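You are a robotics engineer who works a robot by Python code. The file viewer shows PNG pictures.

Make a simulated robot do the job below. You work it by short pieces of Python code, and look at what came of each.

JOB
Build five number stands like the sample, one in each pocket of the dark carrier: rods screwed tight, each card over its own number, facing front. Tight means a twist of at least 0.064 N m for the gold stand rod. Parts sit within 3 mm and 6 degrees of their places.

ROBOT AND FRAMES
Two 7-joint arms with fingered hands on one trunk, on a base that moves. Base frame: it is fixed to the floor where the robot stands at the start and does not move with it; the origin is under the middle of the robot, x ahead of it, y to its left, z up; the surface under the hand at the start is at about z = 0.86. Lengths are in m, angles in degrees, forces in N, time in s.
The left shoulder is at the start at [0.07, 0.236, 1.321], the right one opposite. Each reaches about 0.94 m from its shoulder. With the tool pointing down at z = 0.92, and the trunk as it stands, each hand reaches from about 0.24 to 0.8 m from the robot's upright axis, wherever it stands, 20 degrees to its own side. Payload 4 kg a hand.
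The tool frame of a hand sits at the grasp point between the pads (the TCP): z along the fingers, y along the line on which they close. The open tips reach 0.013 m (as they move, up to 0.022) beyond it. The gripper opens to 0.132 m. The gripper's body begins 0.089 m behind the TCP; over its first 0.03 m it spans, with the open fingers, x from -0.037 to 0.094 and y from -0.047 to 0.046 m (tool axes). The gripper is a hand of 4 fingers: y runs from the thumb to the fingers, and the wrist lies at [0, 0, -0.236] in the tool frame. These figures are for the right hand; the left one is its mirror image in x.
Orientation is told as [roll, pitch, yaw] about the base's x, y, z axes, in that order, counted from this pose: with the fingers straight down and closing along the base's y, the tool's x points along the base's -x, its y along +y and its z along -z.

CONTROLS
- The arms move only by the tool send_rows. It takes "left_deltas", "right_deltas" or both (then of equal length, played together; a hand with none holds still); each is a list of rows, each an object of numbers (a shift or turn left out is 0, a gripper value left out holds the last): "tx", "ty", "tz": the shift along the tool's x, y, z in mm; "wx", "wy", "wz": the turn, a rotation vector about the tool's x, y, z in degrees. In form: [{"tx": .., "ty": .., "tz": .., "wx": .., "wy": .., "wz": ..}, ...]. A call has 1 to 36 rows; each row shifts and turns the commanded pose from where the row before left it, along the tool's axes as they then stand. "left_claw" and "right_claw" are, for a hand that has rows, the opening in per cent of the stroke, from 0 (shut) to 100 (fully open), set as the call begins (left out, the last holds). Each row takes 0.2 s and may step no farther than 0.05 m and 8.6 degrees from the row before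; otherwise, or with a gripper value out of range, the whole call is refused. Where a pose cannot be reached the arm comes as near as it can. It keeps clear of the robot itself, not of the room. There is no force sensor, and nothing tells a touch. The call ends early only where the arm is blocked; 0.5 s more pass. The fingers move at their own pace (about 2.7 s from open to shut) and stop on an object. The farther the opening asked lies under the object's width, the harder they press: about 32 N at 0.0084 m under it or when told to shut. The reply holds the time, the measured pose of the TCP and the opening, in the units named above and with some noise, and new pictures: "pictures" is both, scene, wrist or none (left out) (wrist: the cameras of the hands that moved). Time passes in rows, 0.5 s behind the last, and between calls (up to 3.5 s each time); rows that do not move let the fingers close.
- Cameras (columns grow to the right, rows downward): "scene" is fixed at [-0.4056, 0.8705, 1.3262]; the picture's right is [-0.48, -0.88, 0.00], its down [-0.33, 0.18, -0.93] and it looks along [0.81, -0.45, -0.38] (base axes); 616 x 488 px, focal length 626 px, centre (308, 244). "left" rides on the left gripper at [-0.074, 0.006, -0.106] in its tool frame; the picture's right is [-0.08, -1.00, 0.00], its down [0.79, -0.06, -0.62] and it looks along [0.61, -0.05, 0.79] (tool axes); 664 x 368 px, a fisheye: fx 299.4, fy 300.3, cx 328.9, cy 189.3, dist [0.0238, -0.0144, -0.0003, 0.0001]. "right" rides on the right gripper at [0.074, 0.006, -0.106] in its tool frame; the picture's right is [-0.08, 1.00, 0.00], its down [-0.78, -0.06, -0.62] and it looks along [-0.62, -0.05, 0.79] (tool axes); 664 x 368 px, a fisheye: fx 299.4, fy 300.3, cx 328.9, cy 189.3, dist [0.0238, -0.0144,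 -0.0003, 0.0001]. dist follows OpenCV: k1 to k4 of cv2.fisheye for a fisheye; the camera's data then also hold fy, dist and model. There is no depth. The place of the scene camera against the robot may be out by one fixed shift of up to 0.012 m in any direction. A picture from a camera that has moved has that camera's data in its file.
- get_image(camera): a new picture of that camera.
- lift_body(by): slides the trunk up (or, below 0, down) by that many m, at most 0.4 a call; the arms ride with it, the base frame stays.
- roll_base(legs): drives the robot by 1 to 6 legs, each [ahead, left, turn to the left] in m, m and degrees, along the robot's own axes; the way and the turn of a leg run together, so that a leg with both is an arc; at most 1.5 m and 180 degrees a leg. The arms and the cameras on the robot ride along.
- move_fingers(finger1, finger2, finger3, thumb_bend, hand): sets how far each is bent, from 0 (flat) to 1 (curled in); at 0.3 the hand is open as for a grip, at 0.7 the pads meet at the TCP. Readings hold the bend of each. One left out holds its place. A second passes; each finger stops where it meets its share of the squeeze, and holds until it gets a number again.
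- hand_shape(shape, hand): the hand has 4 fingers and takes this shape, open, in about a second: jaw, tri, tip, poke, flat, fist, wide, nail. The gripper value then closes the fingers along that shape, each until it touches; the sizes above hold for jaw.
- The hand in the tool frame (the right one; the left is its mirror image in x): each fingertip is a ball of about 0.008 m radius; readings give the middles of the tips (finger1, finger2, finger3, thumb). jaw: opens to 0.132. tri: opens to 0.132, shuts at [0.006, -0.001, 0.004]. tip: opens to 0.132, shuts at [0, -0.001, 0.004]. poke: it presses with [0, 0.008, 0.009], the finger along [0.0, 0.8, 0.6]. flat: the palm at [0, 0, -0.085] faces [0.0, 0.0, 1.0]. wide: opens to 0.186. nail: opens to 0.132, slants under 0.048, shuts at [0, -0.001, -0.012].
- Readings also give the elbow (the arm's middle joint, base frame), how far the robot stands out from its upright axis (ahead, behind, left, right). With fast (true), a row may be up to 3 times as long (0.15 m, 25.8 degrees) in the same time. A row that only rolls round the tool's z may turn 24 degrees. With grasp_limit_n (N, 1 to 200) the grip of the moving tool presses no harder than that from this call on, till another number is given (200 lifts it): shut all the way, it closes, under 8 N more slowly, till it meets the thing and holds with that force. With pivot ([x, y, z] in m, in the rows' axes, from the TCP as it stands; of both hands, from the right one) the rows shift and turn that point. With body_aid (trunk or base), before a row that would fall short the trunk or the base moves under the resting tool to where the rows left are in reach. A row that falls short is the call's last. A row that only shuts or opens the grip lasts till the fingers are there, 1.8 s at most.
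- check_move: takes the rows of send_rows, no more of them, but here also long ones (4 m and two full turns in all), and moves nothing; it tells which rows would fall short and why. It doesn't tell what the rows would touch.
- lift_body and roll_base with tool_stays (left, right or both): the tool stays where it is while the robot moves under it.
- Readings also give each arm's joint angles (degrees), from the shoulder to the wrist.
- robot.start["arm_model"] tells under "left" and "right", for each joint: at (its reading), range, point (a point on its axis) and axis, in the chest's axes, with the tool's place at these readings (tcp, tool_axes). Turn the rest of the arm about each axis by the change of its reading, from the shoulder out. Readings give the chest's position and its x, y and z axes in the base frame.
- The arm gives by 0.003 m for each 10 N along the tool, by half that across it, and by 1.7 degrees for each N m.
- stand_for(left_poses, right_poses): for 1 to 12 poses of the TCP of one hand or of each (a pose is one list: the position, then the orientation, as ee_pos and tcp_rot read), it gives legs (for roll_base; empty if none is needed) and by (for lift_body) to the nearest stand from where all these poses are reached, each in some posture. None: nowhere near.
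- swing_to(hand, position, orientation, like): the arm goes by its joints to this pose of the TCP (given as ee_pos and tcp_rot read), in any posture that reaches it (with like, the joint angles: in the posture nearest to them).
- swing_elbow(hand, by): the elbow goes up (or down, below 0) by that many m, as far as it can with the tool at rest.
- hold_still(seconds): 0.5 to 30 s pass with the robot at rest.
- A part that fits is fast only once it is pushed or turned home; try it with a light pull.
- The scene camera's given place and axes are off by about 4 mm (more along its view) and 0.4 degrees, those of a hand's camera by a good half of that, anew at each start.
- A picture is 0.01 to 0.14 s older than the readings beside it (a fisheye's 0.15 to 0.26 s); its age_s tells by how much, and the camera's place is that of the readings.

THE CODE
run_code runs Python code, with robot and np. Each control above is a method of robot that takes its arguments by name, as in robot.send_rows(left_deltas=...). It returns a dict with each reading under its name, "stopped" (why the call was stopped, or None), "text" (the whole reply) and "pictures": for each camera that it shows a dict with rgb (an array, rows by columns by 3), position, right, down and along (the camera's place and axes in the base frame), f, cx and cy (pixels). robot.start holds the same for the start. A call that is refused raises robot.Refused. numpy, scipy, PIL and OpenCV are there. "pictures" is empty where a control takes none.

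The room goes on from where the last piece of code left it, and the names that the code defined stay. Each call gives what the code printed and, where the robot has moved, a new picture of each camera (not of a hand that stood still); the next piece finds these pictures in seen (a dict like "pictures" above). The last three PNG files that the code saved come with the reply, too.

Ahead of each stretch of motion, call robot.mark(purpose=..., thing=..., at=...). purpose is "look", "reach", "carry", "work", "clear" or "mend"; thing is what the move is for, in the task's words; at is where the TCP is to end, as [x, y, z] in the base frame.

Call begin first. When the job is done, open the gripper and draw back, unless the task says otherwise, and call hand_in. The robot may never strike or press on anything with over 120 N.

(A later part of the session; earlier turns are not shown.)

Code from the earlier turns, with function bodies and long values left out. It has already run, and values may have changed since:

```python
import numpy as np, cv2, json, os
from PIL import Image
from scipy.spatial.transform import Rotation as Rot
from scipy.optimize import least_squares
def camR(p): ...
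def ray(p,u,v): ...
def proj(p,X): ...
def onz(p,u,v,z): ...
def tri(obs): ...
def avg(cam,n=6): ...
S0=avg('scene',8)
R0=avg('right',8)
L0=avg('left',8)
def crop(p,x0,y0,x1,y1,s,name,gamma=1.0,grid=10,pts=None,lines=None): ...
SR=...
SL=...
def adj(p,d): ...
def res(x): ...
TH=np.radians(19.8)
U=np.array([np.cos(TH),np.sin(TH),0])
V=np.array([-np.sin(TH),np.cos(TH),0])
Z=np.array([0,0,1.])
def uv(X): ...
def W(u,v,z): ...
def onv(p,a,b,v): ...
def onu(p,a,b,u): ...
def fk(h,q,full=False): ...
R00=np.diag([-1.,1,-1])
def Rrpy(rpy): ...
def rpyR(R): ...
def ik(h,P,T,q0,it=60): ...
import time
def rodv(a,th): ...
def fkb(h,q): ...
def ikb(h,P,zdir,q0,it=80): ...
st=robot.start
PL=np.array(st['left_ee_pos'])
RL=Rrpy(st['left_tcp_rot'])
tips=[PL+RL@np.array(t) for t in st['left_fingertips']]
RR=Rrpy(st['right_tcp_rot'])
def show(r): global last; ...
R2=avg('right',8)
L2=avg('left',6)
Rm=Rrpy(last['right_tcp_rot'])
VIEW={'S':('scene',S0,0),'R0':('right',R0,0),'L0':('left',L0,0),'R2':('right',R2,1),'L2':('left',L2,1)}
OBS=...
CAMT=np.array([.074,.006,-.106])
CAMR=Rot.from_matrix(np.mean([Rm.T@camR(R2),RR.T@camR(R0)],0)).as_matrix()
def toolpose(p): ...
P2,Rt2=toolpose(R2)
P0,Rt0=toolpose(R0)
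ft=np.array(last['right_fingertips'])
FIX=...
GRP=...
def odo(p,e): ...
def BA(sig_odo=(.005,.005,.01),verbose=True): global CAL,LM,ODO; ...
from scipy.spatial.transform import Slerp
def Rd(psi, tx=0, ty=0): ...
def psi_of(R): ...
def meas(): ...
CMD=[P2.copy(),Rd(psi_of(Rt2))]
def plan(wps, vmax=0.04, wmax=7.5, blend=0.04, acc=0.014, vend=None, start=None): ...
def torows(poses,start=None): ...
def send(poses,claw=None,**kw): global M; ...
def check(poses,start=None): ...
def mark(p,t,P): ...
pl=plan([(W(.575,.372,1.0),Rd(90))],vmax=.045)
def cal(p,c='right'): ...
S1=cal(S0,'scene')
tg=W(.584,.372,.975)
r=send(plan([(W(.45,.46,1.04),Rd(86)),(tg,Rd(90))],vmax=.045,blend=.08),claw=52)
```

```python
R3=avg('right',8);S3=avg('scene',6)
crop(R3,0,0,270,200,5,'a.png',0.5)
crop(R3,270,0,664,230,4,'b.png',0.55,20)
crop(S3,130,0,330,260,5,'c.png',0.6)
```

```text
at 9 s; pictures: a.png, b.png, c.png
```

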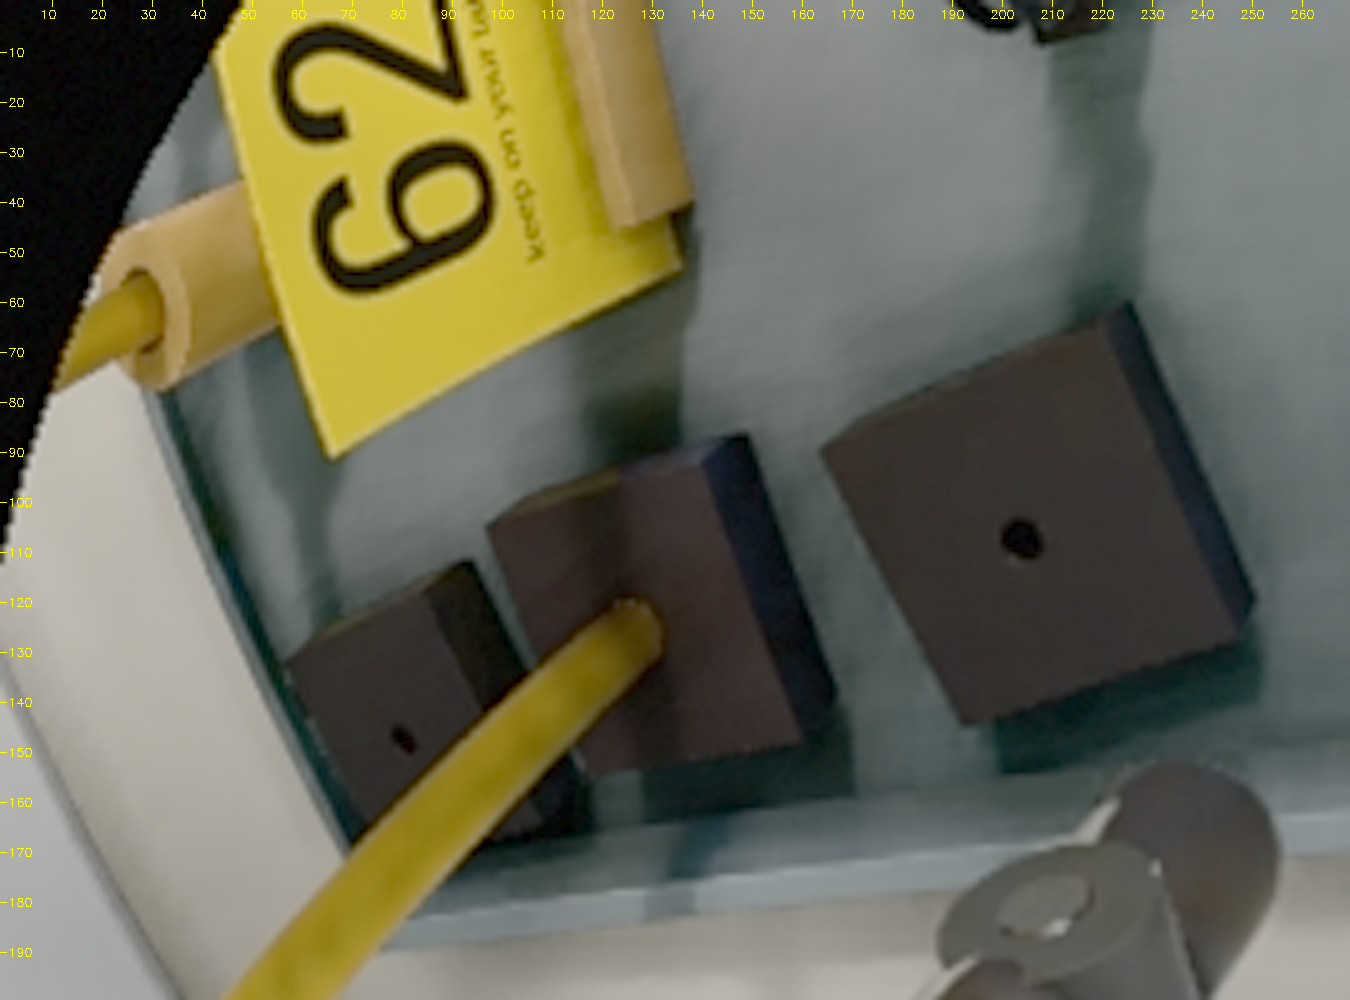

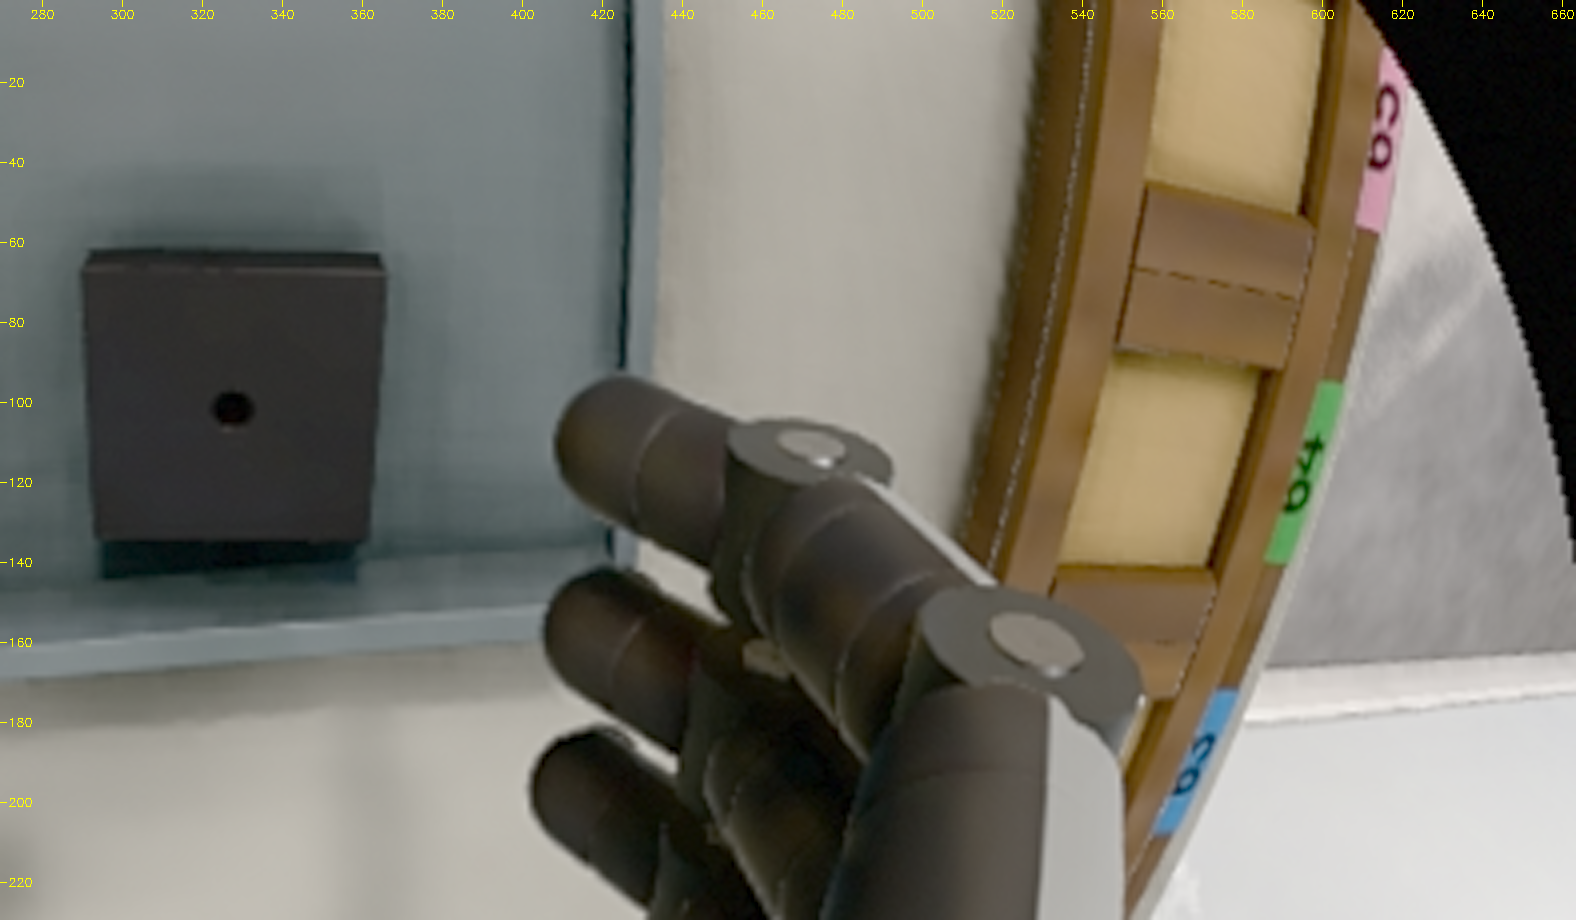

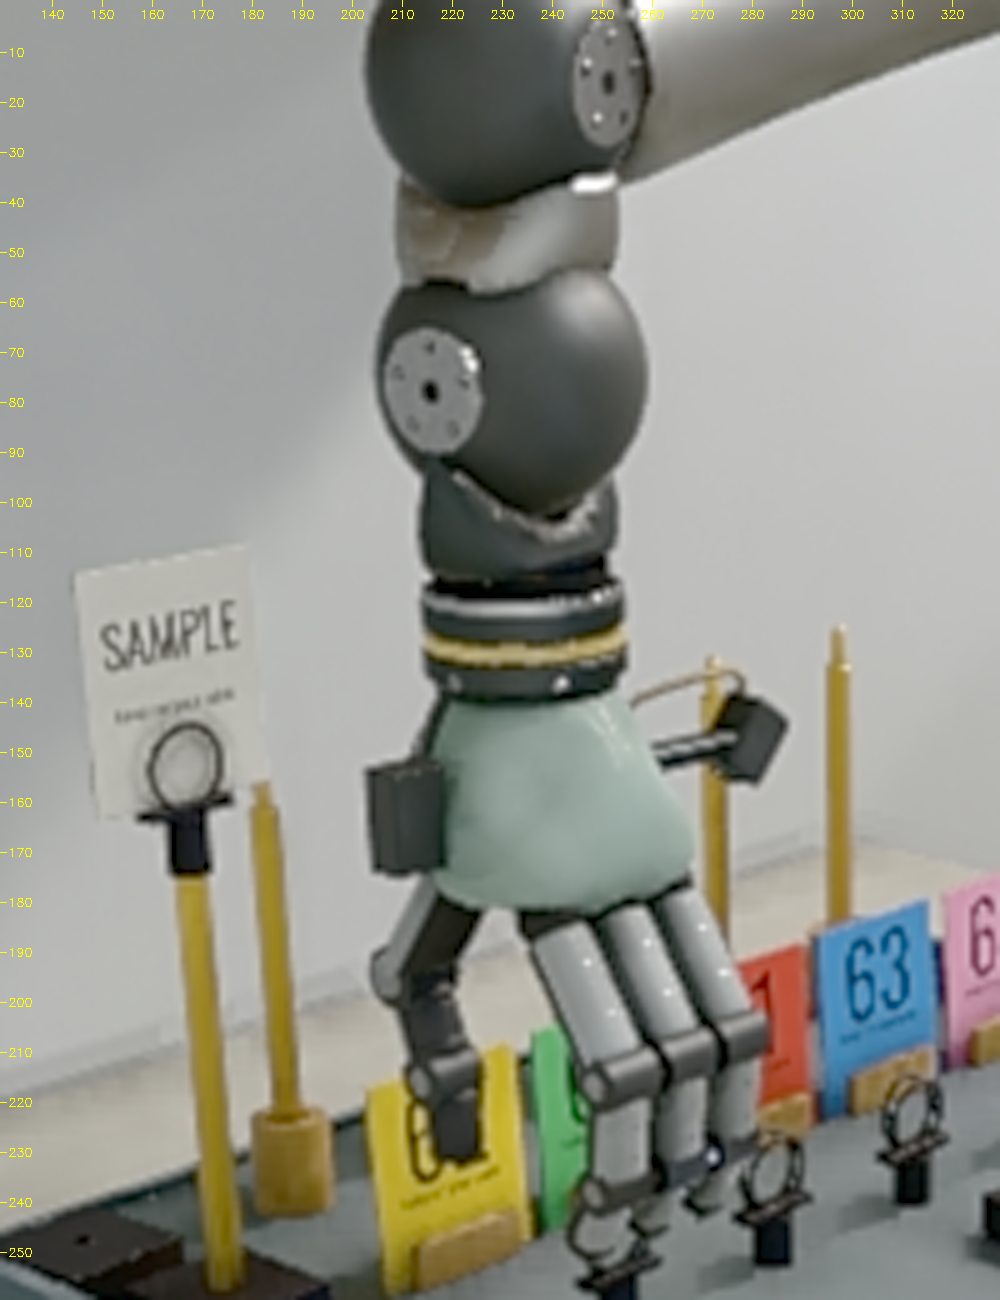

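```python
from scipy.ndimage import map_coordinates, gaussian_filter
def Rz3(deg): 
    c,s=np.cos(np.radians(deg)),np.sin(np.radians(deg));return np.array([[c,-s,0],[s,c,0],[0,0,1.]])
TUV=np.array([U,V,Z]).T
def seg(a,b,n=8,m=.12):
    a=np.array(a,float);b=np.array(b,float);t=np.linspace(m,1-m,n)[:,None];d=(b-a)/np.linalg.norm(b-a)
    return np.c_[a+t*(b-a),np.tile(d,(n,1))]
def place(E,pos,R): return np.c_[E[:,:3]@R.T+pos,E[:,3:]@R.T]
def circ(r,z,n=10,a0=0,a1=360):
    a=np.radians(np.linspace(a0,a1,n,endpoint=False));return np.c_[r*np.cos(a),r*np.sin(a),np.full(n,z),-np.sin(a),np.cos(a),0*a]
def gimg(p):
    if 'g' not in p: p['g']=gaussian_filter(np.sqrt(np.clip(p.get('frgb',p['rgb']).astype(np.float32),0,255)+4),(.6,.6,0))
    return p['g']
def findedges(p,q,E,rng=2.5,thr=.12,mask=None):
    # p: picture, q: calibrated camera; returns idx, found px, normals
    x=proj(q,E[:,:3]);t=proj(q,E[:,:3]+1e-4*E[:,3:])-x;t/=np.linalg.norm(t,axis=1)[:,None]+1e-12;n=np.c_[-t[:,1],t[:,0]]
    s=np.arange(-rng-.5,rng+.51,.25);g=gimg(p);H,Wd=g.shape[:2]
    prof=0
    for o in(-1,0,1):
        c=x[:,None]+s[None,:,None]*n[:,None]+o*t[:,None]
        prof=prof+np.stack([map_coordinates(g[...,k],[c[...,1],c[...,0]],order=1,mode='nearest') for k in range(3)],-1)/3
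    lin=prof**2
    d=np.linalg.norm(lin[:,4:]-lin[:,:-4],axis=2)/(2*prof.mean((1,2)))[:,None];sm=s[2:-2]
    j=np.argmax(d*np.exp(-(sm/(2*rng))**2),1);jj=np.clip(j,1,len(sm)-2);ar=np.arange(len(x))
    w=np.clip(d-.6*d[ar,j][:,None],0,None)*(np.abs(sm[None]-sm[j][:,None])<=1.25);off=(w*sm).sum(1)/(w.sum(1)+1e-9)
    ok=(j==jj)&(d[ar,j]>thr)&(x[:,0]>3)&(x[:,0]<Wd-4)&(x[:,1]>3)&(x[:,1]<H-4)&(((E[:,:3]-q['position'])@q['along'])>.01)
    if p.get('model')=='fisheye': ok&=np.hypot(x[:,0]-p['cx'],x[:,1]-p['cy'])<328
    mk=p.get('mask') if mask is None else mask
    if mk is not None: ok&=~mk[np.clip(x[:,1].round().astype(int),0,H-1),np.clip(x[:,0].round().astype(int),0,Wd-1)]
    return np.where(ok)[0],(x+off[:,None]*n)[ok],n[ok]
def handmask(p,tips,pad=0):
    q=cal(p);Pt,Rt=toolpose(p);m=np.zeros(p['rgb'].shape[:2],np.uint8)
    for t in np.array(tips):
        s=np.sign(t[1]-(-.001));y=abs(t[1]);k=(.074-y)/.066
        ch=[(t,.0095),([t[0],s*(.071-.047*k+.006*np.sin(np.pi*k)),-.016+.006*k],.0125),([t[0],s*(.061-.014*k+.008*np.sin(np.pi*k)),-.05+.008*k],.0145),([t[0],s*.03,-.095],.014)]
        for (a,ra),(b,rb) in zip(ch[:-1],ch[1:]):
            for f in np.linspace(0,1,8):
                X=Pt+Rt@(np.array(a)*(1-f)+np.array(b)*f);r=ra*(1-f)+rb*f+pad;c=proj(q,X)
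                cv2.circle(m,(int(c[0]),int(c[1])),int(1.1*300*r/np.linalg.norm(X-q['position']))+2,1,-1)
    m[340:]=1;p['mask']=m>0
def base_edges(pos,R,cam,s=.05,h=.016,hole=.003):
    c=R.T@(cam-pos);a=s/2;E=[];cs=[(a,-a),(a,a),(-a,a),(-a,-a)]
    for i,nv in enumerate([(1,0),(0,1),(-1,0),(0,-1)]):
        z=-h if c[0]*nv[0]+c[1]*nv[1]>a else 0
        E.append(seg([*cs[i],z],[*cs[(i+1)%4],z],8))
    if hole: E.append(circ(hole,0,8))
    return place(np.vstack(E),pos,R)
def rect(u0,u1,v0,v1,z,n=(5,5,5,5)):
    c=[(u0,v0,z),(u1,v0,z),(u1,v1,z),(u0,v1,z)];return np.vstack([seg(c[i],c[(i+1)%4],n[i],.15) for i in range(4) if n[i]])
def carrier_edges(g,cam):
    R=TUV@Rz3(g['cyaw']*1000);pos=W(g['cu'],g['cv'],g['cz']);c=R.T@(cam-pos);E=[];a=g['pk']/2;d=g['pd']
    for k in range(5):
        v=(2-k)*g['pitch']
        # floor colour against the walls: the foot of a seen wall, or the rim of a hidden one
        E+=[seg((a,v-a*.7,0 if c[0]<a else d),(a,v+a*.7,0 if c[0]<a else d),6),seg((-a,v-a*.7,0 if c[0]>-a else d),(-a,v+a*.7,0 if c[0]>-a else d),6)]
        z1=0 if c[1]<v+a else d;z2=0 if c[1]>v-a else d
        E+=[seg((-a*.7,v+a,z1),(a*.7,v+a,z1),6),seg((-a*.7,v-a,z2),(a*.7,v-a,z2),6)]
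        E+=[seg((g['l0'],v-g['lw'],g['lz']),(g['l0'],v+g['lw'],g['lz']),6)]+[seg((g['l0'],v+s*g['lw'],g['lz']),(g['l0']+.012,v+s*g['lw'],g['lz']),2,.3) for s in(-1,1)]
    return place(np.vstack(E),pos,R)
def card_edges(pos,R,w=.07,h=.08,sides=(.25,1)):
    # pos: middle of the top edge; local x normal, y along width
    return place(np.vstack([seg((0,-w/2,0),(0,w/2,0),8)]+[seg((0,s*w/2,0),(0,s*w/2,-h*.8),6) for s in(-1,1)]),pos,R)
def rod_edges(a,b,cam,r,n=10):
    d=(b-a)/np.linalg.norm(b-a);t=np.linspace(.05,.95,n)[:,None];X=a+t*(b-a);w=np.cross(d,a-cam);w/=np.linalg.norm(w)
    return np.vstack([np.c_[X+s*r*w,np.tile(d,(n,1))] for s in(-1,1)])
VIEW['R3']=('right',R3,1)
OBS+=[('R3',k,a,.4) for k,a in dict(hD=(204,107.3),hE=(80.5,147.5),hC=(327.5,101.5),c62l=(66.3,91.5),c62r=(42,12),l64r=(605.3,94.5),l64l=(591.3,140.3),l65l=(614.7,57.8),l63r=(579,171.3),l63l=(562,208)).items()]+[('S','hC',(239.5,285.3),.4)]
GRP[0].append('hC')
BA();BA((1e-5,1e-5,1e-5))
for k in('hA','hB','hC','hD','hE','r1sh','r2tip','c62l','l65r','l61l','cbr','cbl','tc'): print(k,uv(LM[k]))
handmask(R3,last['right_fingertips'],0.001)
im=R3['rgb'].copy();im[R3['mask']]=im[R3['mask']]//2+np.array([100,0,0],np.uint8);Image.fromarray(im).save('a.png')
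```

```text
S 40 rms 0.73 [('c62r', array([-6.,  1.]))]
R0 20 rms 0.77 [('c62l', array([-1.1,  1.1])), ('c62r', array([ 4.4, -0.9]))]
L0 9 rms 0.25 []
R2 11 rms 0.28 []
L2 2 rms 0.77 [('cfr', array([1.2, 0.9]))]
R3 10 rms 0.38 []
fix [-1.7  0.6] fix [-1.3  0.1] fix [ 1.4 -3. ] fix [ 4.6 -0.2] fix [-0.1 -0.1] fix [-0.6  0.8] fix [0.9 0.2] 
cost 111.40422149509257 {'scene': array([-0.0055, -0.0009, -0.0167, -0.01  , -0.0051, -0.0065]), 'right': array([-0.0018,  0.0012, -0.0003, -0.0017, -0.0019, -0.0046]), 'left': array([-0.0002,  0.0017,  0.0017, -0.0023,  0.0041, -0.0015])} [None, array([-0.0024, -0.0044, -0.0016])] 
sd [0.002  0.0013 0.0019 0.0014 0.0016 0.0015 0.0009 0.001  0.0008 0.0021 0.0014 0.0008 0.0012 0.0013 0.0013 0.0027 0.0023 0.0018 0.0019 0.0015 0.0021]
S 40 rms 0.76 [('c62r', array([-6.3,  1. ]))]
R0 20 rms 0.8 [('c62l', array([-0.9,  1.2])), ('c62r', array([ 4.7, -0.8]))]
L0 9 rms 0.24 []
R2 11 rms 0.31 []
L2 2 rms 0.9 [('cfr', array([1.4, 1.2]))]
R3 10 rms 0.4 []
fix [-4.  -0.2] fix [-3.4 -0.8] fix [-0.5 -3.9] fix [ 3.  -0.3] fix [0.3 0.3] fix [0.8 1.1] fix [2.9 0.4] 
cost 122.08305893779409 {'scene': array([-0.0098, -0.0004, -0.0189, -0.0095, -0.0029, -0.0066]), 'right': array([ 0.0004,  0.    , -0.002 , -0.0039, -0.0026, -0.0036]), 'left': array([-0.0022,  0.0019,  0.001 , -0.0032,  0.002 , -0.001 ])} [None, array([-0., -0., -0.])] 
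sd [0.0009 0.001  0.0015 0.0013 0.0009 0.0014 0.0007 0.0008 0.0007 0.0021 0.0013 0.0008 0.0011 0.0013 0.0012 0.0028 0.0022 0.0018 0.     0.     0.    ]
hA [ 0.5609 -0.0453  0.8833]
hB [0.5865 0.107  0.8833]
hC [0.5884 0.3747 0.8832]
hD [0.6816 0.3683 0.8832]
hE [0.8326 0.3833 0.8833]
r1sh [0.8357 0.2842 1.024 ]
r2tip [0.8376 0.2041 1.041 ]
c62l [0.7461 0.3163 0.9455]
l65r [0.3171 0.275  0.8747]
l61l [0.3223 0.6888 0.8745]
cbr [0.4198 0.2542 0.881 ]
cbl [0.4255 0.7069 0.8811]
tc [ 0.3004 -0.2749  0.8623]
at 9 s; pictures: a.png
```

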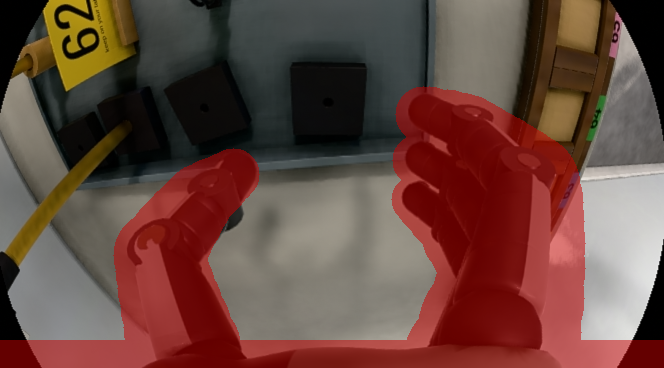

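```python
OBS=[o for o in OBS if not(o[0]=='R3' and o[1]=='c62r')]
BA((1e-5,1e-5,1e-5))
for k in('hA','hB','hC','hD','hE','r1sh','r2tip','c62l','l65r','l61l','cbr','cbl','tc'): print(k,uv(LM[k]))
handmask(R0,st['right_fingertips']);handmask(R2,st['right_fingertips'])
mL=np.zeros((368,664),np.uint8);cv2.fillPoly(mL,[np.array([(90,80),(182,85),(190,150),(200,185),(240,368),(90,368)])],1);L0['mask']=mL>0
G={}
for i,c in enumerate(('scene','right','left')):
    for j in range(6): G[f'{c}{j}']=CAL[c][j]
for k,yaw in zip('ABCDE',(11,-8,1,12,8)):
    p=uv(LM['h'+k]);G[k+'u'],G[k+'v'],G[k+'yaw']=p[0],p[1],yaw/1000
G.update(bz=uv(LM['hA'])[2],bs=.05,bh=.016)
a,b=uv(LM['l65r']),uv(LM['l61l'])
G.update(cu=(a[0]+b[0])/2+.062,cv=(a[1]+b[1])/2,cz=a[2],cyaw=-.0008,pk=.055,pd=.006,pitch=.09,l0=-.062,lw=.025,lz=0.)
for i,k in enumerate((62,64,61,63,65)):
    p=uv(LM['c62l']);G[f'k{k}u'],G[f'k{k}v'],G[f'k{k}yaw']=p[0]+.001+.001*i,p[1]-.035-.08*i,.0007
G.update(kz=p[2],kw=.07)
for i in range(5):
    p=uv(LM['r2sh']);G[f'r{i+1}u'],G[f'r{i+1}v']=p[0]+.001*(i-1),p[1]-.08*(i-1)
G.update(rr=.005,odo1x=0.,odo1y=0.,odo1h=0.)
PRI={**{f'scene{j}':(0,.008 if j<3 else np.radians(.3)) for j in range(6)},**{f'{c}{j}':(0,.0018 if j<3 else np.radians(.18)) for c in('right','left') for j in range(6)},'odo1x':(0,.003),'odo1y':(0,.003),'odo1h':(0,.005),'bh':(.016,.001),'pd':(.006,.001),'lz':(0,.0003)}
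def objE(nm,g,cam):
    if nm=='car': return carrier_edges(g,cam)
    if nm in 'ABCDE': return base_edges(W(g[nm+'u'],g[nm+'v'],g['bz']),TUV@Rz3(g[nm+'yaw']*1000),cam,g['bs'],g['bh'],0)
    if nm[0]=='k': return card_edges(W(g[nm+'u'],g[nm+'v'],g['kz']),TUV@Rz3(g[nm+'yaw']*1000),g['kw'])
    if nm[0]=='r': return rod_edges(W(g[nm+'u'],g[nm+'v'],.965),W(g[nm+'u'],g[nm+'v'],1.02),cam,g['rr'])
SEE={'S':['car','A','B','C','D','k62','k64','k61','k63','k65','r1','r2','r3','r5'],'R0':['A','B','k62','k64','k65','r1','r2','r3','r5'],'L0':['car'],'R2':['car'],'R3':['car','C','D','E','k62']}
def camG(v,g):
    c,p,s=VIEW[v];q=adj(p,np.array([g[f'{c}{j}'] for j in range(6)]))
    if f'odo{s}x' in g: q=odo(q,[g[f'odo{s}x'],g[f'odo{s}y'],g[f'odo{s}h']])
    return q
def GFIT(free=None,rngs=(3,2,1.5),views=None,verbose=True):
    global CAL
    keys=free or list(G);views=views or list(SEE)
    for rng in rngs:
        D={}
        for v in views:
            q=camG(v,G);p=VIEW[v][1]
            for nm in SEE[v]: D[v,nm]=(q['position'].copy(),)+findedges(p,q,objE(nm,G,q['position']),rng)
        x0=np.array([G[k] for k in keys])
        def res(x,pr=False):
            g=dict(G);g.update(zip(keys,x));o=[]
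            for v in views:
                q=camG(v,g);s=''
                for nm in SEE[v]:
                    c,ix,px,n=D[v,nm]
                    if len(ix)==0: continue
                    d=((proj(q,objE(nm,g,c)[ix,:3])-px)*n).sum(1);o.append(d/.4);s+=f' {nm}:{len(d)}/{np.median(np.abs(d)):.2f}'
                if pr: print(v,s)
            o.append([(g[k]-m)/sd for k,(m,sd) in PRI.items()]);o.append((x-x0)/.01)
            if 'S' in views:
                s=camG('S',g)
                for Xf,px,sg,sn in FIX:
                    if sn: Xf=Rz3(np.degrees(g['odo1h']))@Xf+[g['odo1x'],g['odo1y'],0]
                    o.append((proj(s,Xf)-px)/sg)
            return np.concatenate(o)
        sol=least_squares(res,x0,x_scale=1e-3,loss='cauchy',f_scale=1.5,max_nfev=15);G.update(zip(keys,sol.x))
    CAL={c:np.array([G[f'{c}{j}'] for j in range(6)]) for c in('scene','right','left')}
    if verbose:
        res(sol.x,True);sd=np.sqrt(np.diag(np.linalg.inv(sol.jac.T@sol.jac)))
        print('  '.join(f'{k}={G[k]*1000:.1f}±{s*1000:.1f}' for k,s in zip(keys,sd)))
def ovl(v,box,s,name,gamma=.6):
    q=camG(v,G);E=np.vstack([objE(nm,G,q['position']) for nm in SEE[v]]);return crop(VIEW[v][1],*box,s,name,gamma,20,pts=proj(q,E[:,:3]))
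t0=time.time();GFIT();print(time.time()-t0)
ovl('S',(100,120,440,488),3,'a.png');ovl('R3',(0,0,664,230),2.5,'b.png');ovl('R0',(320,0,664,260),4,'c.png');
```

```text
S 40 rms 0.27 []
R0 20 rms 0.2 []
L0 9 rms 0.23 []
R2 11 rms 0.31 []
L2 2 rms 0.94 [('cfr', array([1.6, 1. ]))]
R3 9 rms 0.29 []
fix [-3.6 -1. ] fix [-2.9 -1.6] fix [ 0.1 -4.8] fix [ 3.5 -0.4] fix [0.1 0.7] fix [0.8 1.5] fix [3.  0.9] 
cost 65.06208846140646 {'scene': array([-0.0103,  0.0001, -0.0198, -0.0084, -0.0027, -0.0054]), 'right': array([-0.0004,  0.001 , -0.0018, -0.0038, -0.0011, -0.0032]), 'left': array([-0.0027,  0.0023,  0.0004, -0.0033,  0.0015, -0.0011])} [None, array([-0., -0., -0.])] 
sd [0.0009 0.001  0.0015 0.0014 0.0009 0.0014 0.0006 0.0008 0.0008 0.0021 0.0013 0.0008 0.0011 0.0013 0.0012 0.0028 0.0023 0.0018 0.     0.     0.    ]
hA [ 0.5615 -0.0459  0.884 ]
hB [0.587  0.1065 0.884 ]
hC [0.5888 0.3753 0.884 ]
hD [0.682  0.3689 0.8839]
hE [0.8328 0.3838 0.884 ]
r1sh [0.8364 0.2839 1.025 ]
r2tip [0.8382 0.2037 1.0419]
c62l [0.746  0.317  0.9465]
l65r [0.3171 0.2756 0.8753]
l61l [0.3224 0.6895 0.8751]
cbr [0.4199 0.2548 0.8816]
cbl [0.4255 0.7076 0.8817]
tc [ 0.3006 -0.2764  0.8621]
S  car:170/0.11 A:32/0.31 B:32/0.14 C:24/0.10 D:30/0.11 k62:20/0.22 k64:20/0.13 k61:19/0.08 k63:20/0.26 k65:20/0.27 r1:20/0.07 r2:20/0.08 r3:20/0.10 r5:20/0.11
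R0  A:31/0.09 B:31/0.10 k62:20/0.08 k64:20/0.16 k65:14/0.11 r1:20/0.06 r2:20/0.07
L0  car:112/0.16
R2  car:94/0.08
R3  car:46/0.13 C:32/0.35 D:32/0.17 E:25/0.45 k62:11/0.14
scene0=-6.8±1.8  scene1=5.0±1.3  scene2=-13.8±1.5  scene3=-2.3±1.0  scene4=-4.0±1.4  scene5=0.1±1.1  right0=-0.5±0.8  right1=1.5±1.0  right2=-1.4±1.1  right3=-2.1±1.3  right4=-3.0±0.9  right5=-2.6±0.6  left0=-0.4±1.2  left1=2.9±1.6  left2=1.7±1.1  left3=-1.1±2.8  left4=1.7±2.5  left5=-5.4±1.7  Au=561.5±0.9  Av=-46.7±0.7  Ayaw=10.3±0.4  Bu=586.9±0.9  Bv=105.5±0.7  Byaw=-7.5±0.5  Cu=588.5±1.1  Cv=372.8±0.8  Cyaw=-5.4±0.4  Du=681.4±1.0  Dv=366.0±0.8  Dyaw=11.0±0.3  Eu=830.8±1.0  Ev=381.2±0.9  Eyaw=9.1±1.0  bz=885.7±1.1  bs=51.6±0.1  bh=16.7±0.2  cu=381.1±1.1  cv=479.4±0.9  cz=876.1±1.1  cyaw=-0.7±0.1  pk=53.1±0.2  pd=4.6±0.3  pitch=90.2±0.1  l0=-61.8±0.1  lw=25.2±0.1  lz=-0.7±0.2  k62u=743.0±1.0  k62v=278.3±0.8  k62yaw=0.8±0.4  k64u=743.9±1.0  k64v=198.4±0.7  k64yaw=0.8±0.4  k61u=745.5±1.3  k61v=117.7±1.2  k61yaw=-1.1±0.7  k63u=747.6±1.3  k63v=37.8±1.3  k63yaw=-0.7±0.9  k65u=748.3±1.0  k65v=-40.9±0.6  k65yaw=1.1±0.7  kz=949.6±1.1  kw=70.8±0.3  r1u=835.2±1.0  r1v=280.6±0.7  r2u=836.3±1.0  r2v=200.7±0.7  r3u=836.4±7.2  r3v=121.5±6.6  r4u=840.2±10.0  r4v=43.8±10.0  r5u=842.9±6.8  r5v=-42.3±7.4  rr=5.7±0.1  odo1x=-0.2±1.9  odo1y=-2.5±1.4  odo1h=-0.8±1.6
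72.90783905982971
at 9 s; pictures: a.png, b.png, c.png
```

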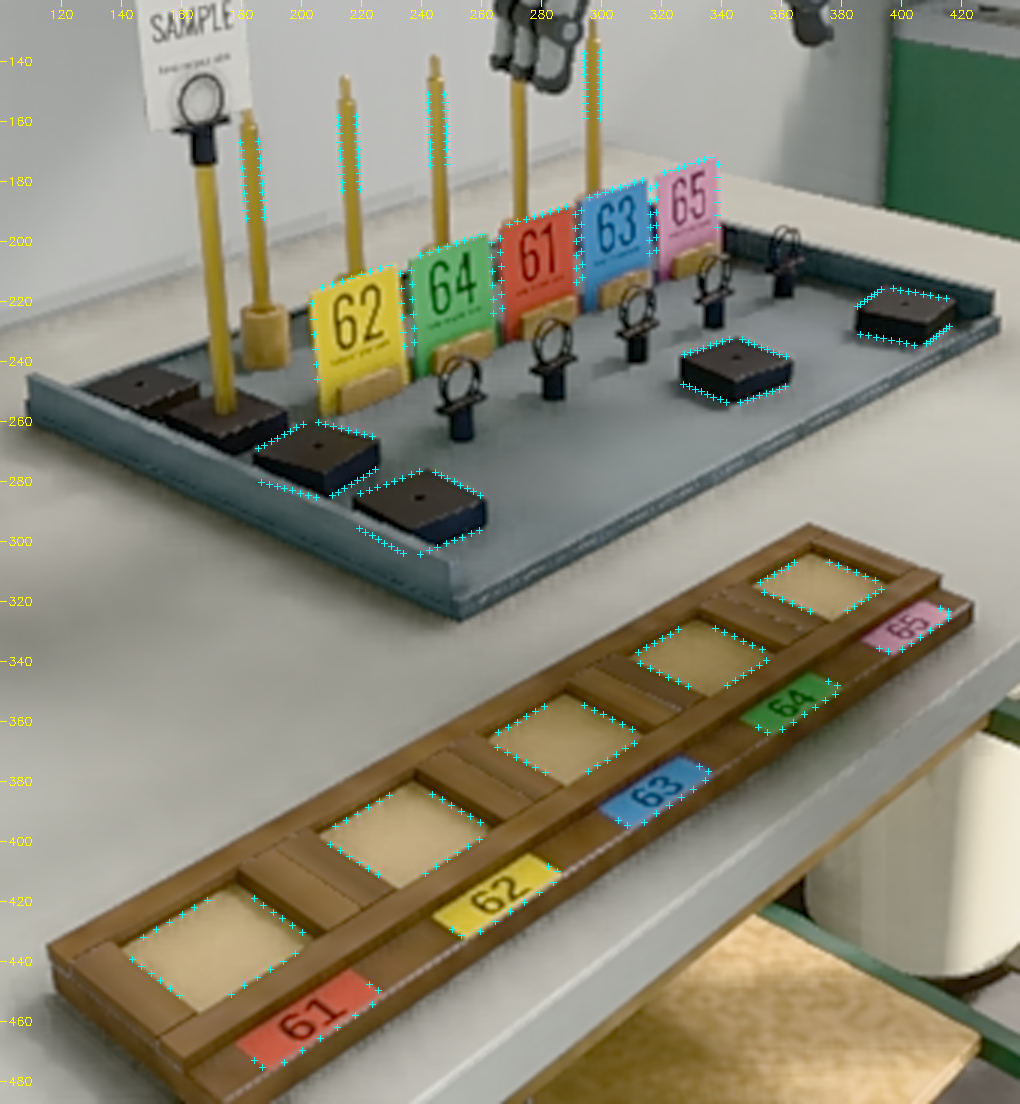

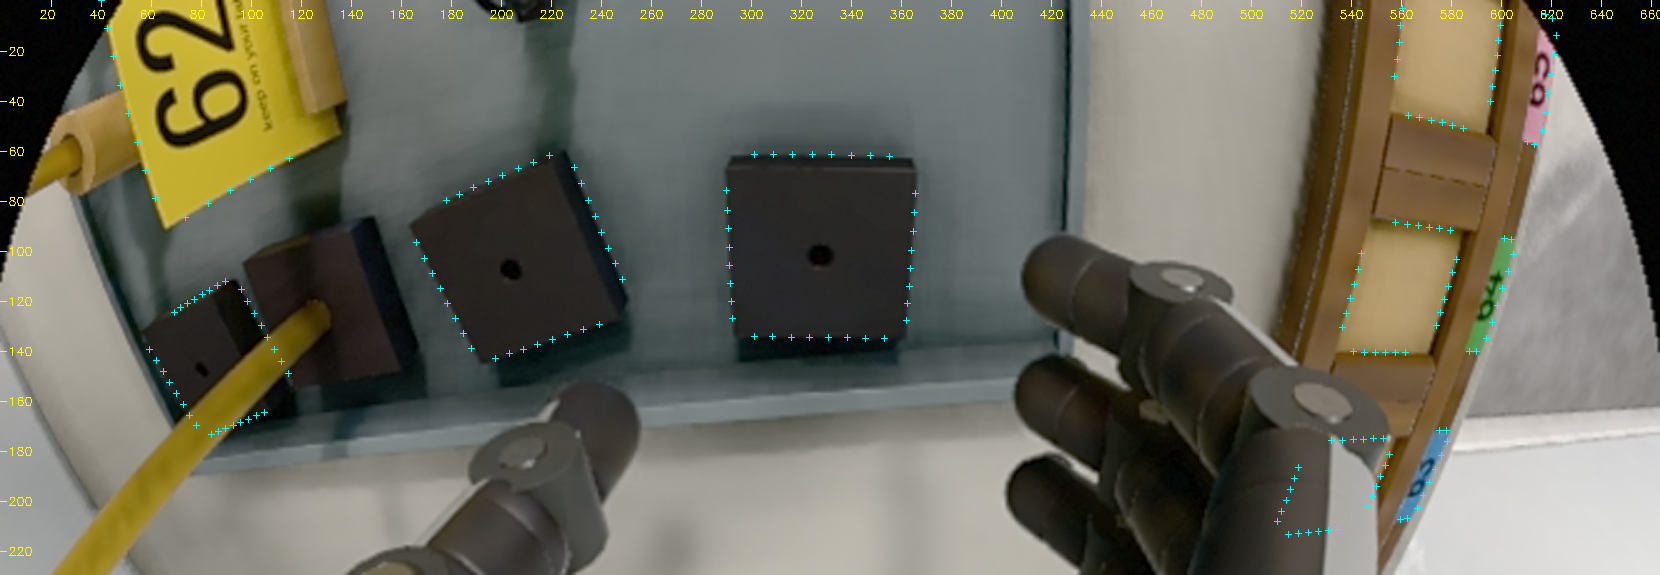

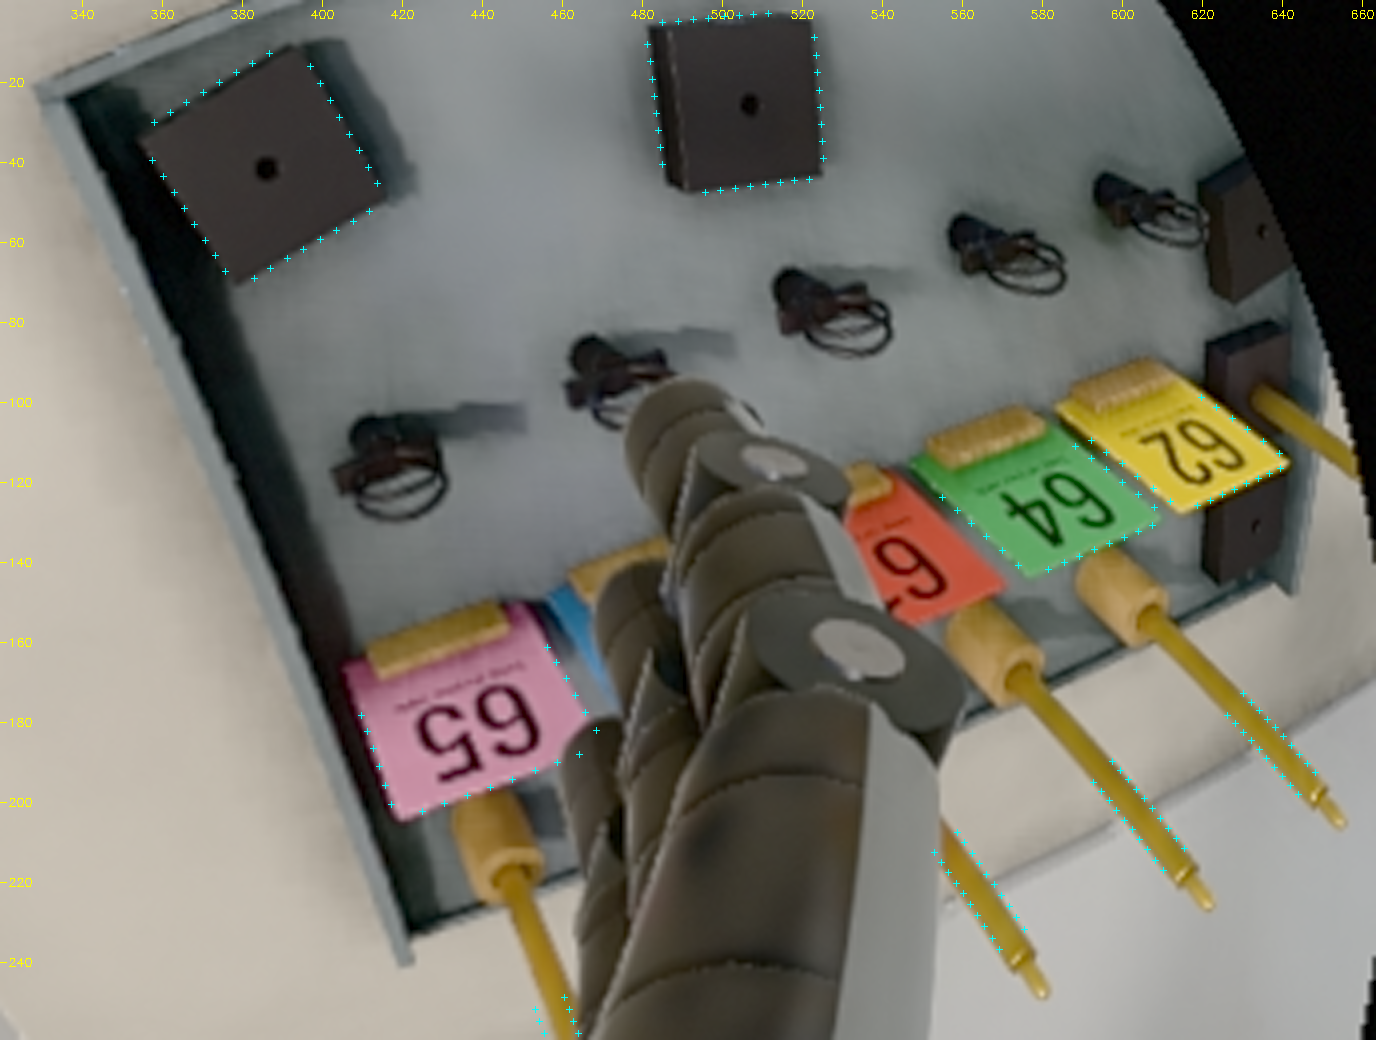

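```python
# make the present stand the reference frame
for k in('x','y','h'): G['odo0'+k]=-G.pop('odo1'+k);PRI['odo0'+k]=PRI.pop('odo1'+k)
e=np.array([G['odo0x'],G['odo0y'],0]);Rh=Rz3(np.degrees(G['odo0h']))
for k in [k[:-1] for k in G if k.endswith('u')]:
    p=uv(Rh@W(G[k+'u'],G[k+'v'],0)+e);G[k+'u'],G[k+'v']=p[:2]
    if k+'yaw' in G: G[k+'yaw']+=np.degrees(G['odo0h'])/1000
FIX=[(X,px,sg,0) for X,px,sg,sn in FIX if sn==1]
def intool(p,q,px,xplane):
    Pt,Rt=toolpose(p);o=Rt.T@(q['position']-Pt);d=Rt.T@ray(q,*px);return o+d*(xplane-o[0])/d[0]
def SC(): return camG('S',G)
for nm,px,xp in[('f DIP',(472,110.5),.0335),('f PIP',(528.5,160.5),.0345),('t DIP',(209,181),.0115)]: print(nm,intool(R3,cal(R3),px,xp))
for nm,px,xp in[('f DIP',(248.3,239),-.0335),('f PIP',(248.5,216),-.0345),('t DIP',(214,216),-.0115),('t PIP',(206,194),-.0125),('box',(203,153),-.06),('box',(204,174),-.06),('box',(211,174.5),-.06)]: print('S',nm,intool(R3,SC(),px,xp))
for nm,px,xp in[('f DIP',(514,115),.0335),('f PIP',(534,161.5),.0345),('t DIP',(163.5,185),.0115)]: print('open',nm,intool(R0,cal(R0),px,xp))
for nm,px,xp in[('f DIP',(477,393),-.0335),('f PIP',(465.5,330.5),-.0345),('t DIP',(350,281),-.0115),('t PIP',(362,249),-.0125)]: print('open S',nm,intool(R2,SC(),px,xp))
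def sphere_edges(c,r,cam,n=24):
    d=c-cam;L=np.linalg.norm(d);d/=L;a=np.cross(d,[.3,.5,.8]);a/=np.linalg.norm(a);b=np.cross(d,a);t=np.linspace(0,2*np.pi,n,endpoint=False)[:,None]
    return np.c_[c-d*r*r/L+r*np.sqrt(1-r*r/L/L)*(np.cos(t)*a+np.sin(t)*b),-np.sin(t)*a+np.cos(t)*b]
q=cal(R3);Pt,Rt=toolpose(R3)
E=np.vstack([sphere_edges(Pt+Rt@np.array(t),.008 if i<3 else .009,q['position']) for i,t in enumerate(last['right_fingertips'])])
crop(R3,180,70,500,240,5,'a.png',.6,20,pts=proj(q,E[:,:3]))
print({k:round(G[k],4) for k in G if k[0] in 'ABCDEc'})
```

```text
f DIP [ 0.0335  0.0517 -0.0175]
f PIP [ 0.0345  0.0546 -0.0508]
t DIP [ 0.0115 -0.0464 -0.0192]
S f DIP [-0.0335  0.0554 -0.0126]
S f PIP [-0.0345  0.0591 -0.0491]
S t DIP [-0.0115 -0.0462 -0.0174]
S t PIP [-0.0125 -0.061  -0.0506]
S box [-0.06   -0.0011 -0.1352]
S box [-0.06   -0.0022 -0.1046]
S box [-0.06    0.0133 -0.1069]
open f DIP [ 0.0335  0.0675 -0.0206]
open f PIP [ 0.0345  0.0561 -0.0513]
open t DIP [ 0.0115 -0.068  -0.0196]
open S f DIP [-0.0335  0.0715 -0.0135]
open S f PIP [-0.0345  0.0602 -0.0451]
open S t DIP [-0.0115 -0.07   -0.0134]
open S t PIP [-0.0125 -0.0562 -0.0433]
{'Au': np.float64(0.5625), 'Av': np.float64(-0.044), 'Ayaw': np.float64(0.0103), 'Bu': np.float64(0.5878), 'Bv': np.float64(0.1082), 'Byaw': np.float64(-0.0075), 'Cu': np.float64(0.5892), 'Cv': np.float64(0.3755), 'Cyaw': np.float64(-0.0054), 'Du': np.float64(0.6822), 'Dv': np.float64(0.3688), 'Dyaw': np.float64(0.011), 'Eu': np.float64(0.8316), 'Ev': np.float64(0.3841), 'Eyaw': np.float64(0.0091), 'cu': np.float64(0.3817), 'cv': np.float64(0.4819), 'cz': np.float64(0.8761), 'cyaw': np.float64(-0.0006)}
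at 9 s; pictures: a.png
```

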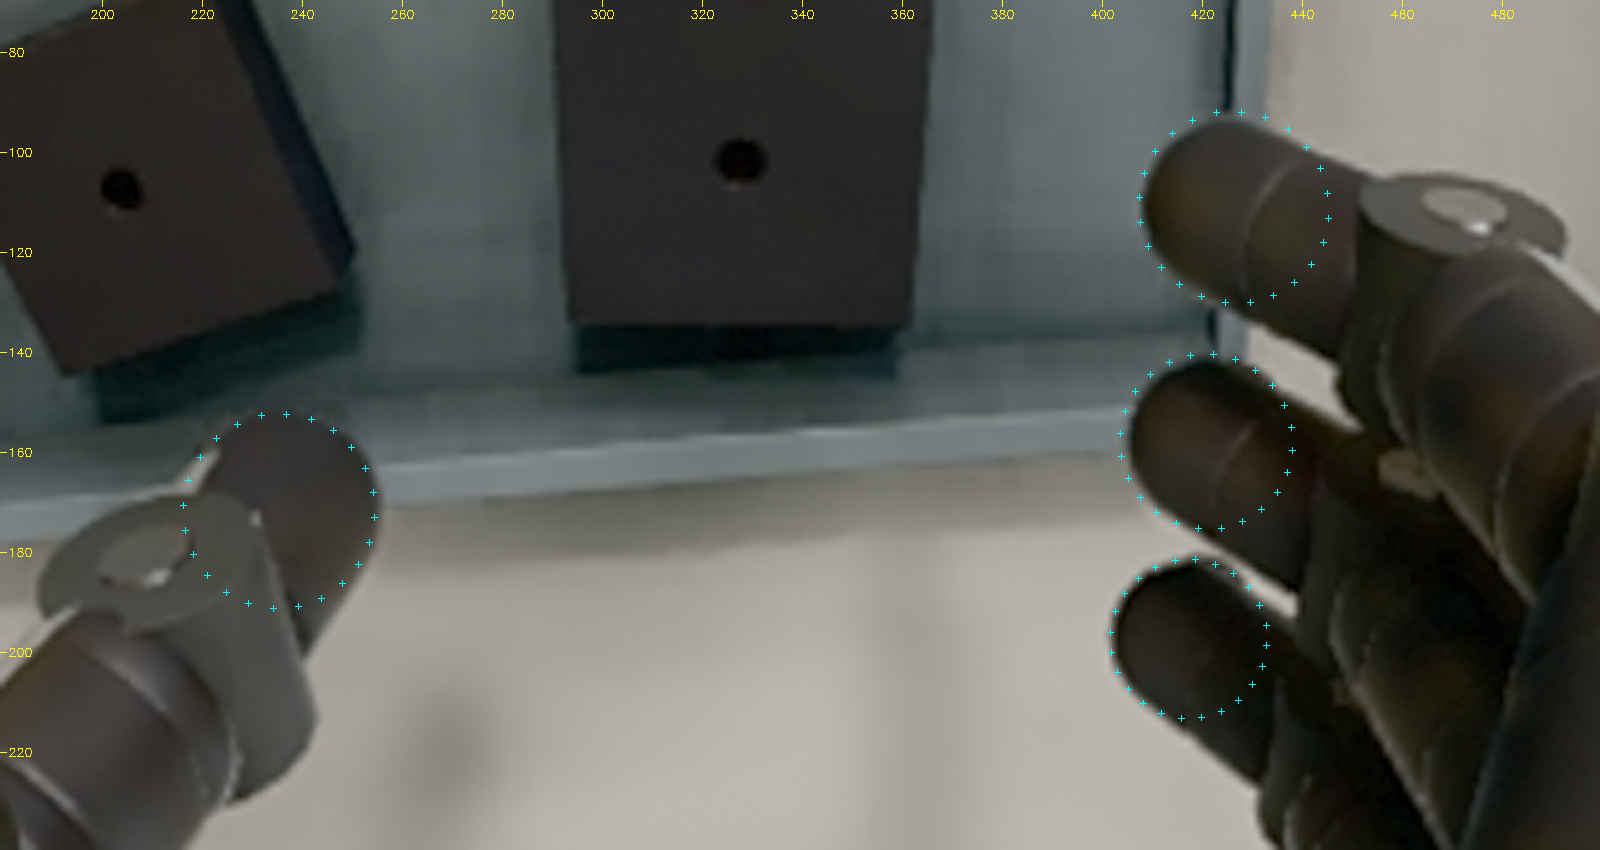

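```python
def sync():
    global M
    M=meas();CMD[0],CMD[1]=M[0].copy(),M[1].copy()
def go(wps,claw=None,syn=True,kw={},**k):
    if syn: sync()
    return send(plan(wps,**k),claw,**kw)
def grip(claw,n=1,**kw):
    return send([(CMD[0].copy(),CMD[1].copy())]*n,claw,**kw)
Rg=Rd(84.6);Pg=W(G['Cu'],G['Cv'],.886)+Rg@[0,.001,0]
mark('reach','stand base',Pg)
r=go([(Pg+[0,0,.035],Rg),(Pg,Rg)],vmax=.025,acc=.01,blend=.02)
R4=avg('right',6);handmask(R4,r['right_fingertips']);VIEW['R4']=('right',R4,1);SEE['R4']=['C','D']
ovl('R4',(0,40,664,300),2.2,'a.png');
```

```text
t 11.0 stop None uvz [0.5869 0.3745 0.8847] rpy [ 0.  -0.1 85. ] gap 0.068 q [99.2, 77.5, -123.7, 103.3, -65.3, -3.7, 13.3] chest 1.3209
  meas [0.5875 0.3754 0.8851] psi 84.93 meas-cmd mm [-0.7 -0.2 -0.9] deg(tool) [ 0.19 -0.06 -0.33]
at 11 s; pictures: scene, right, a.png
```

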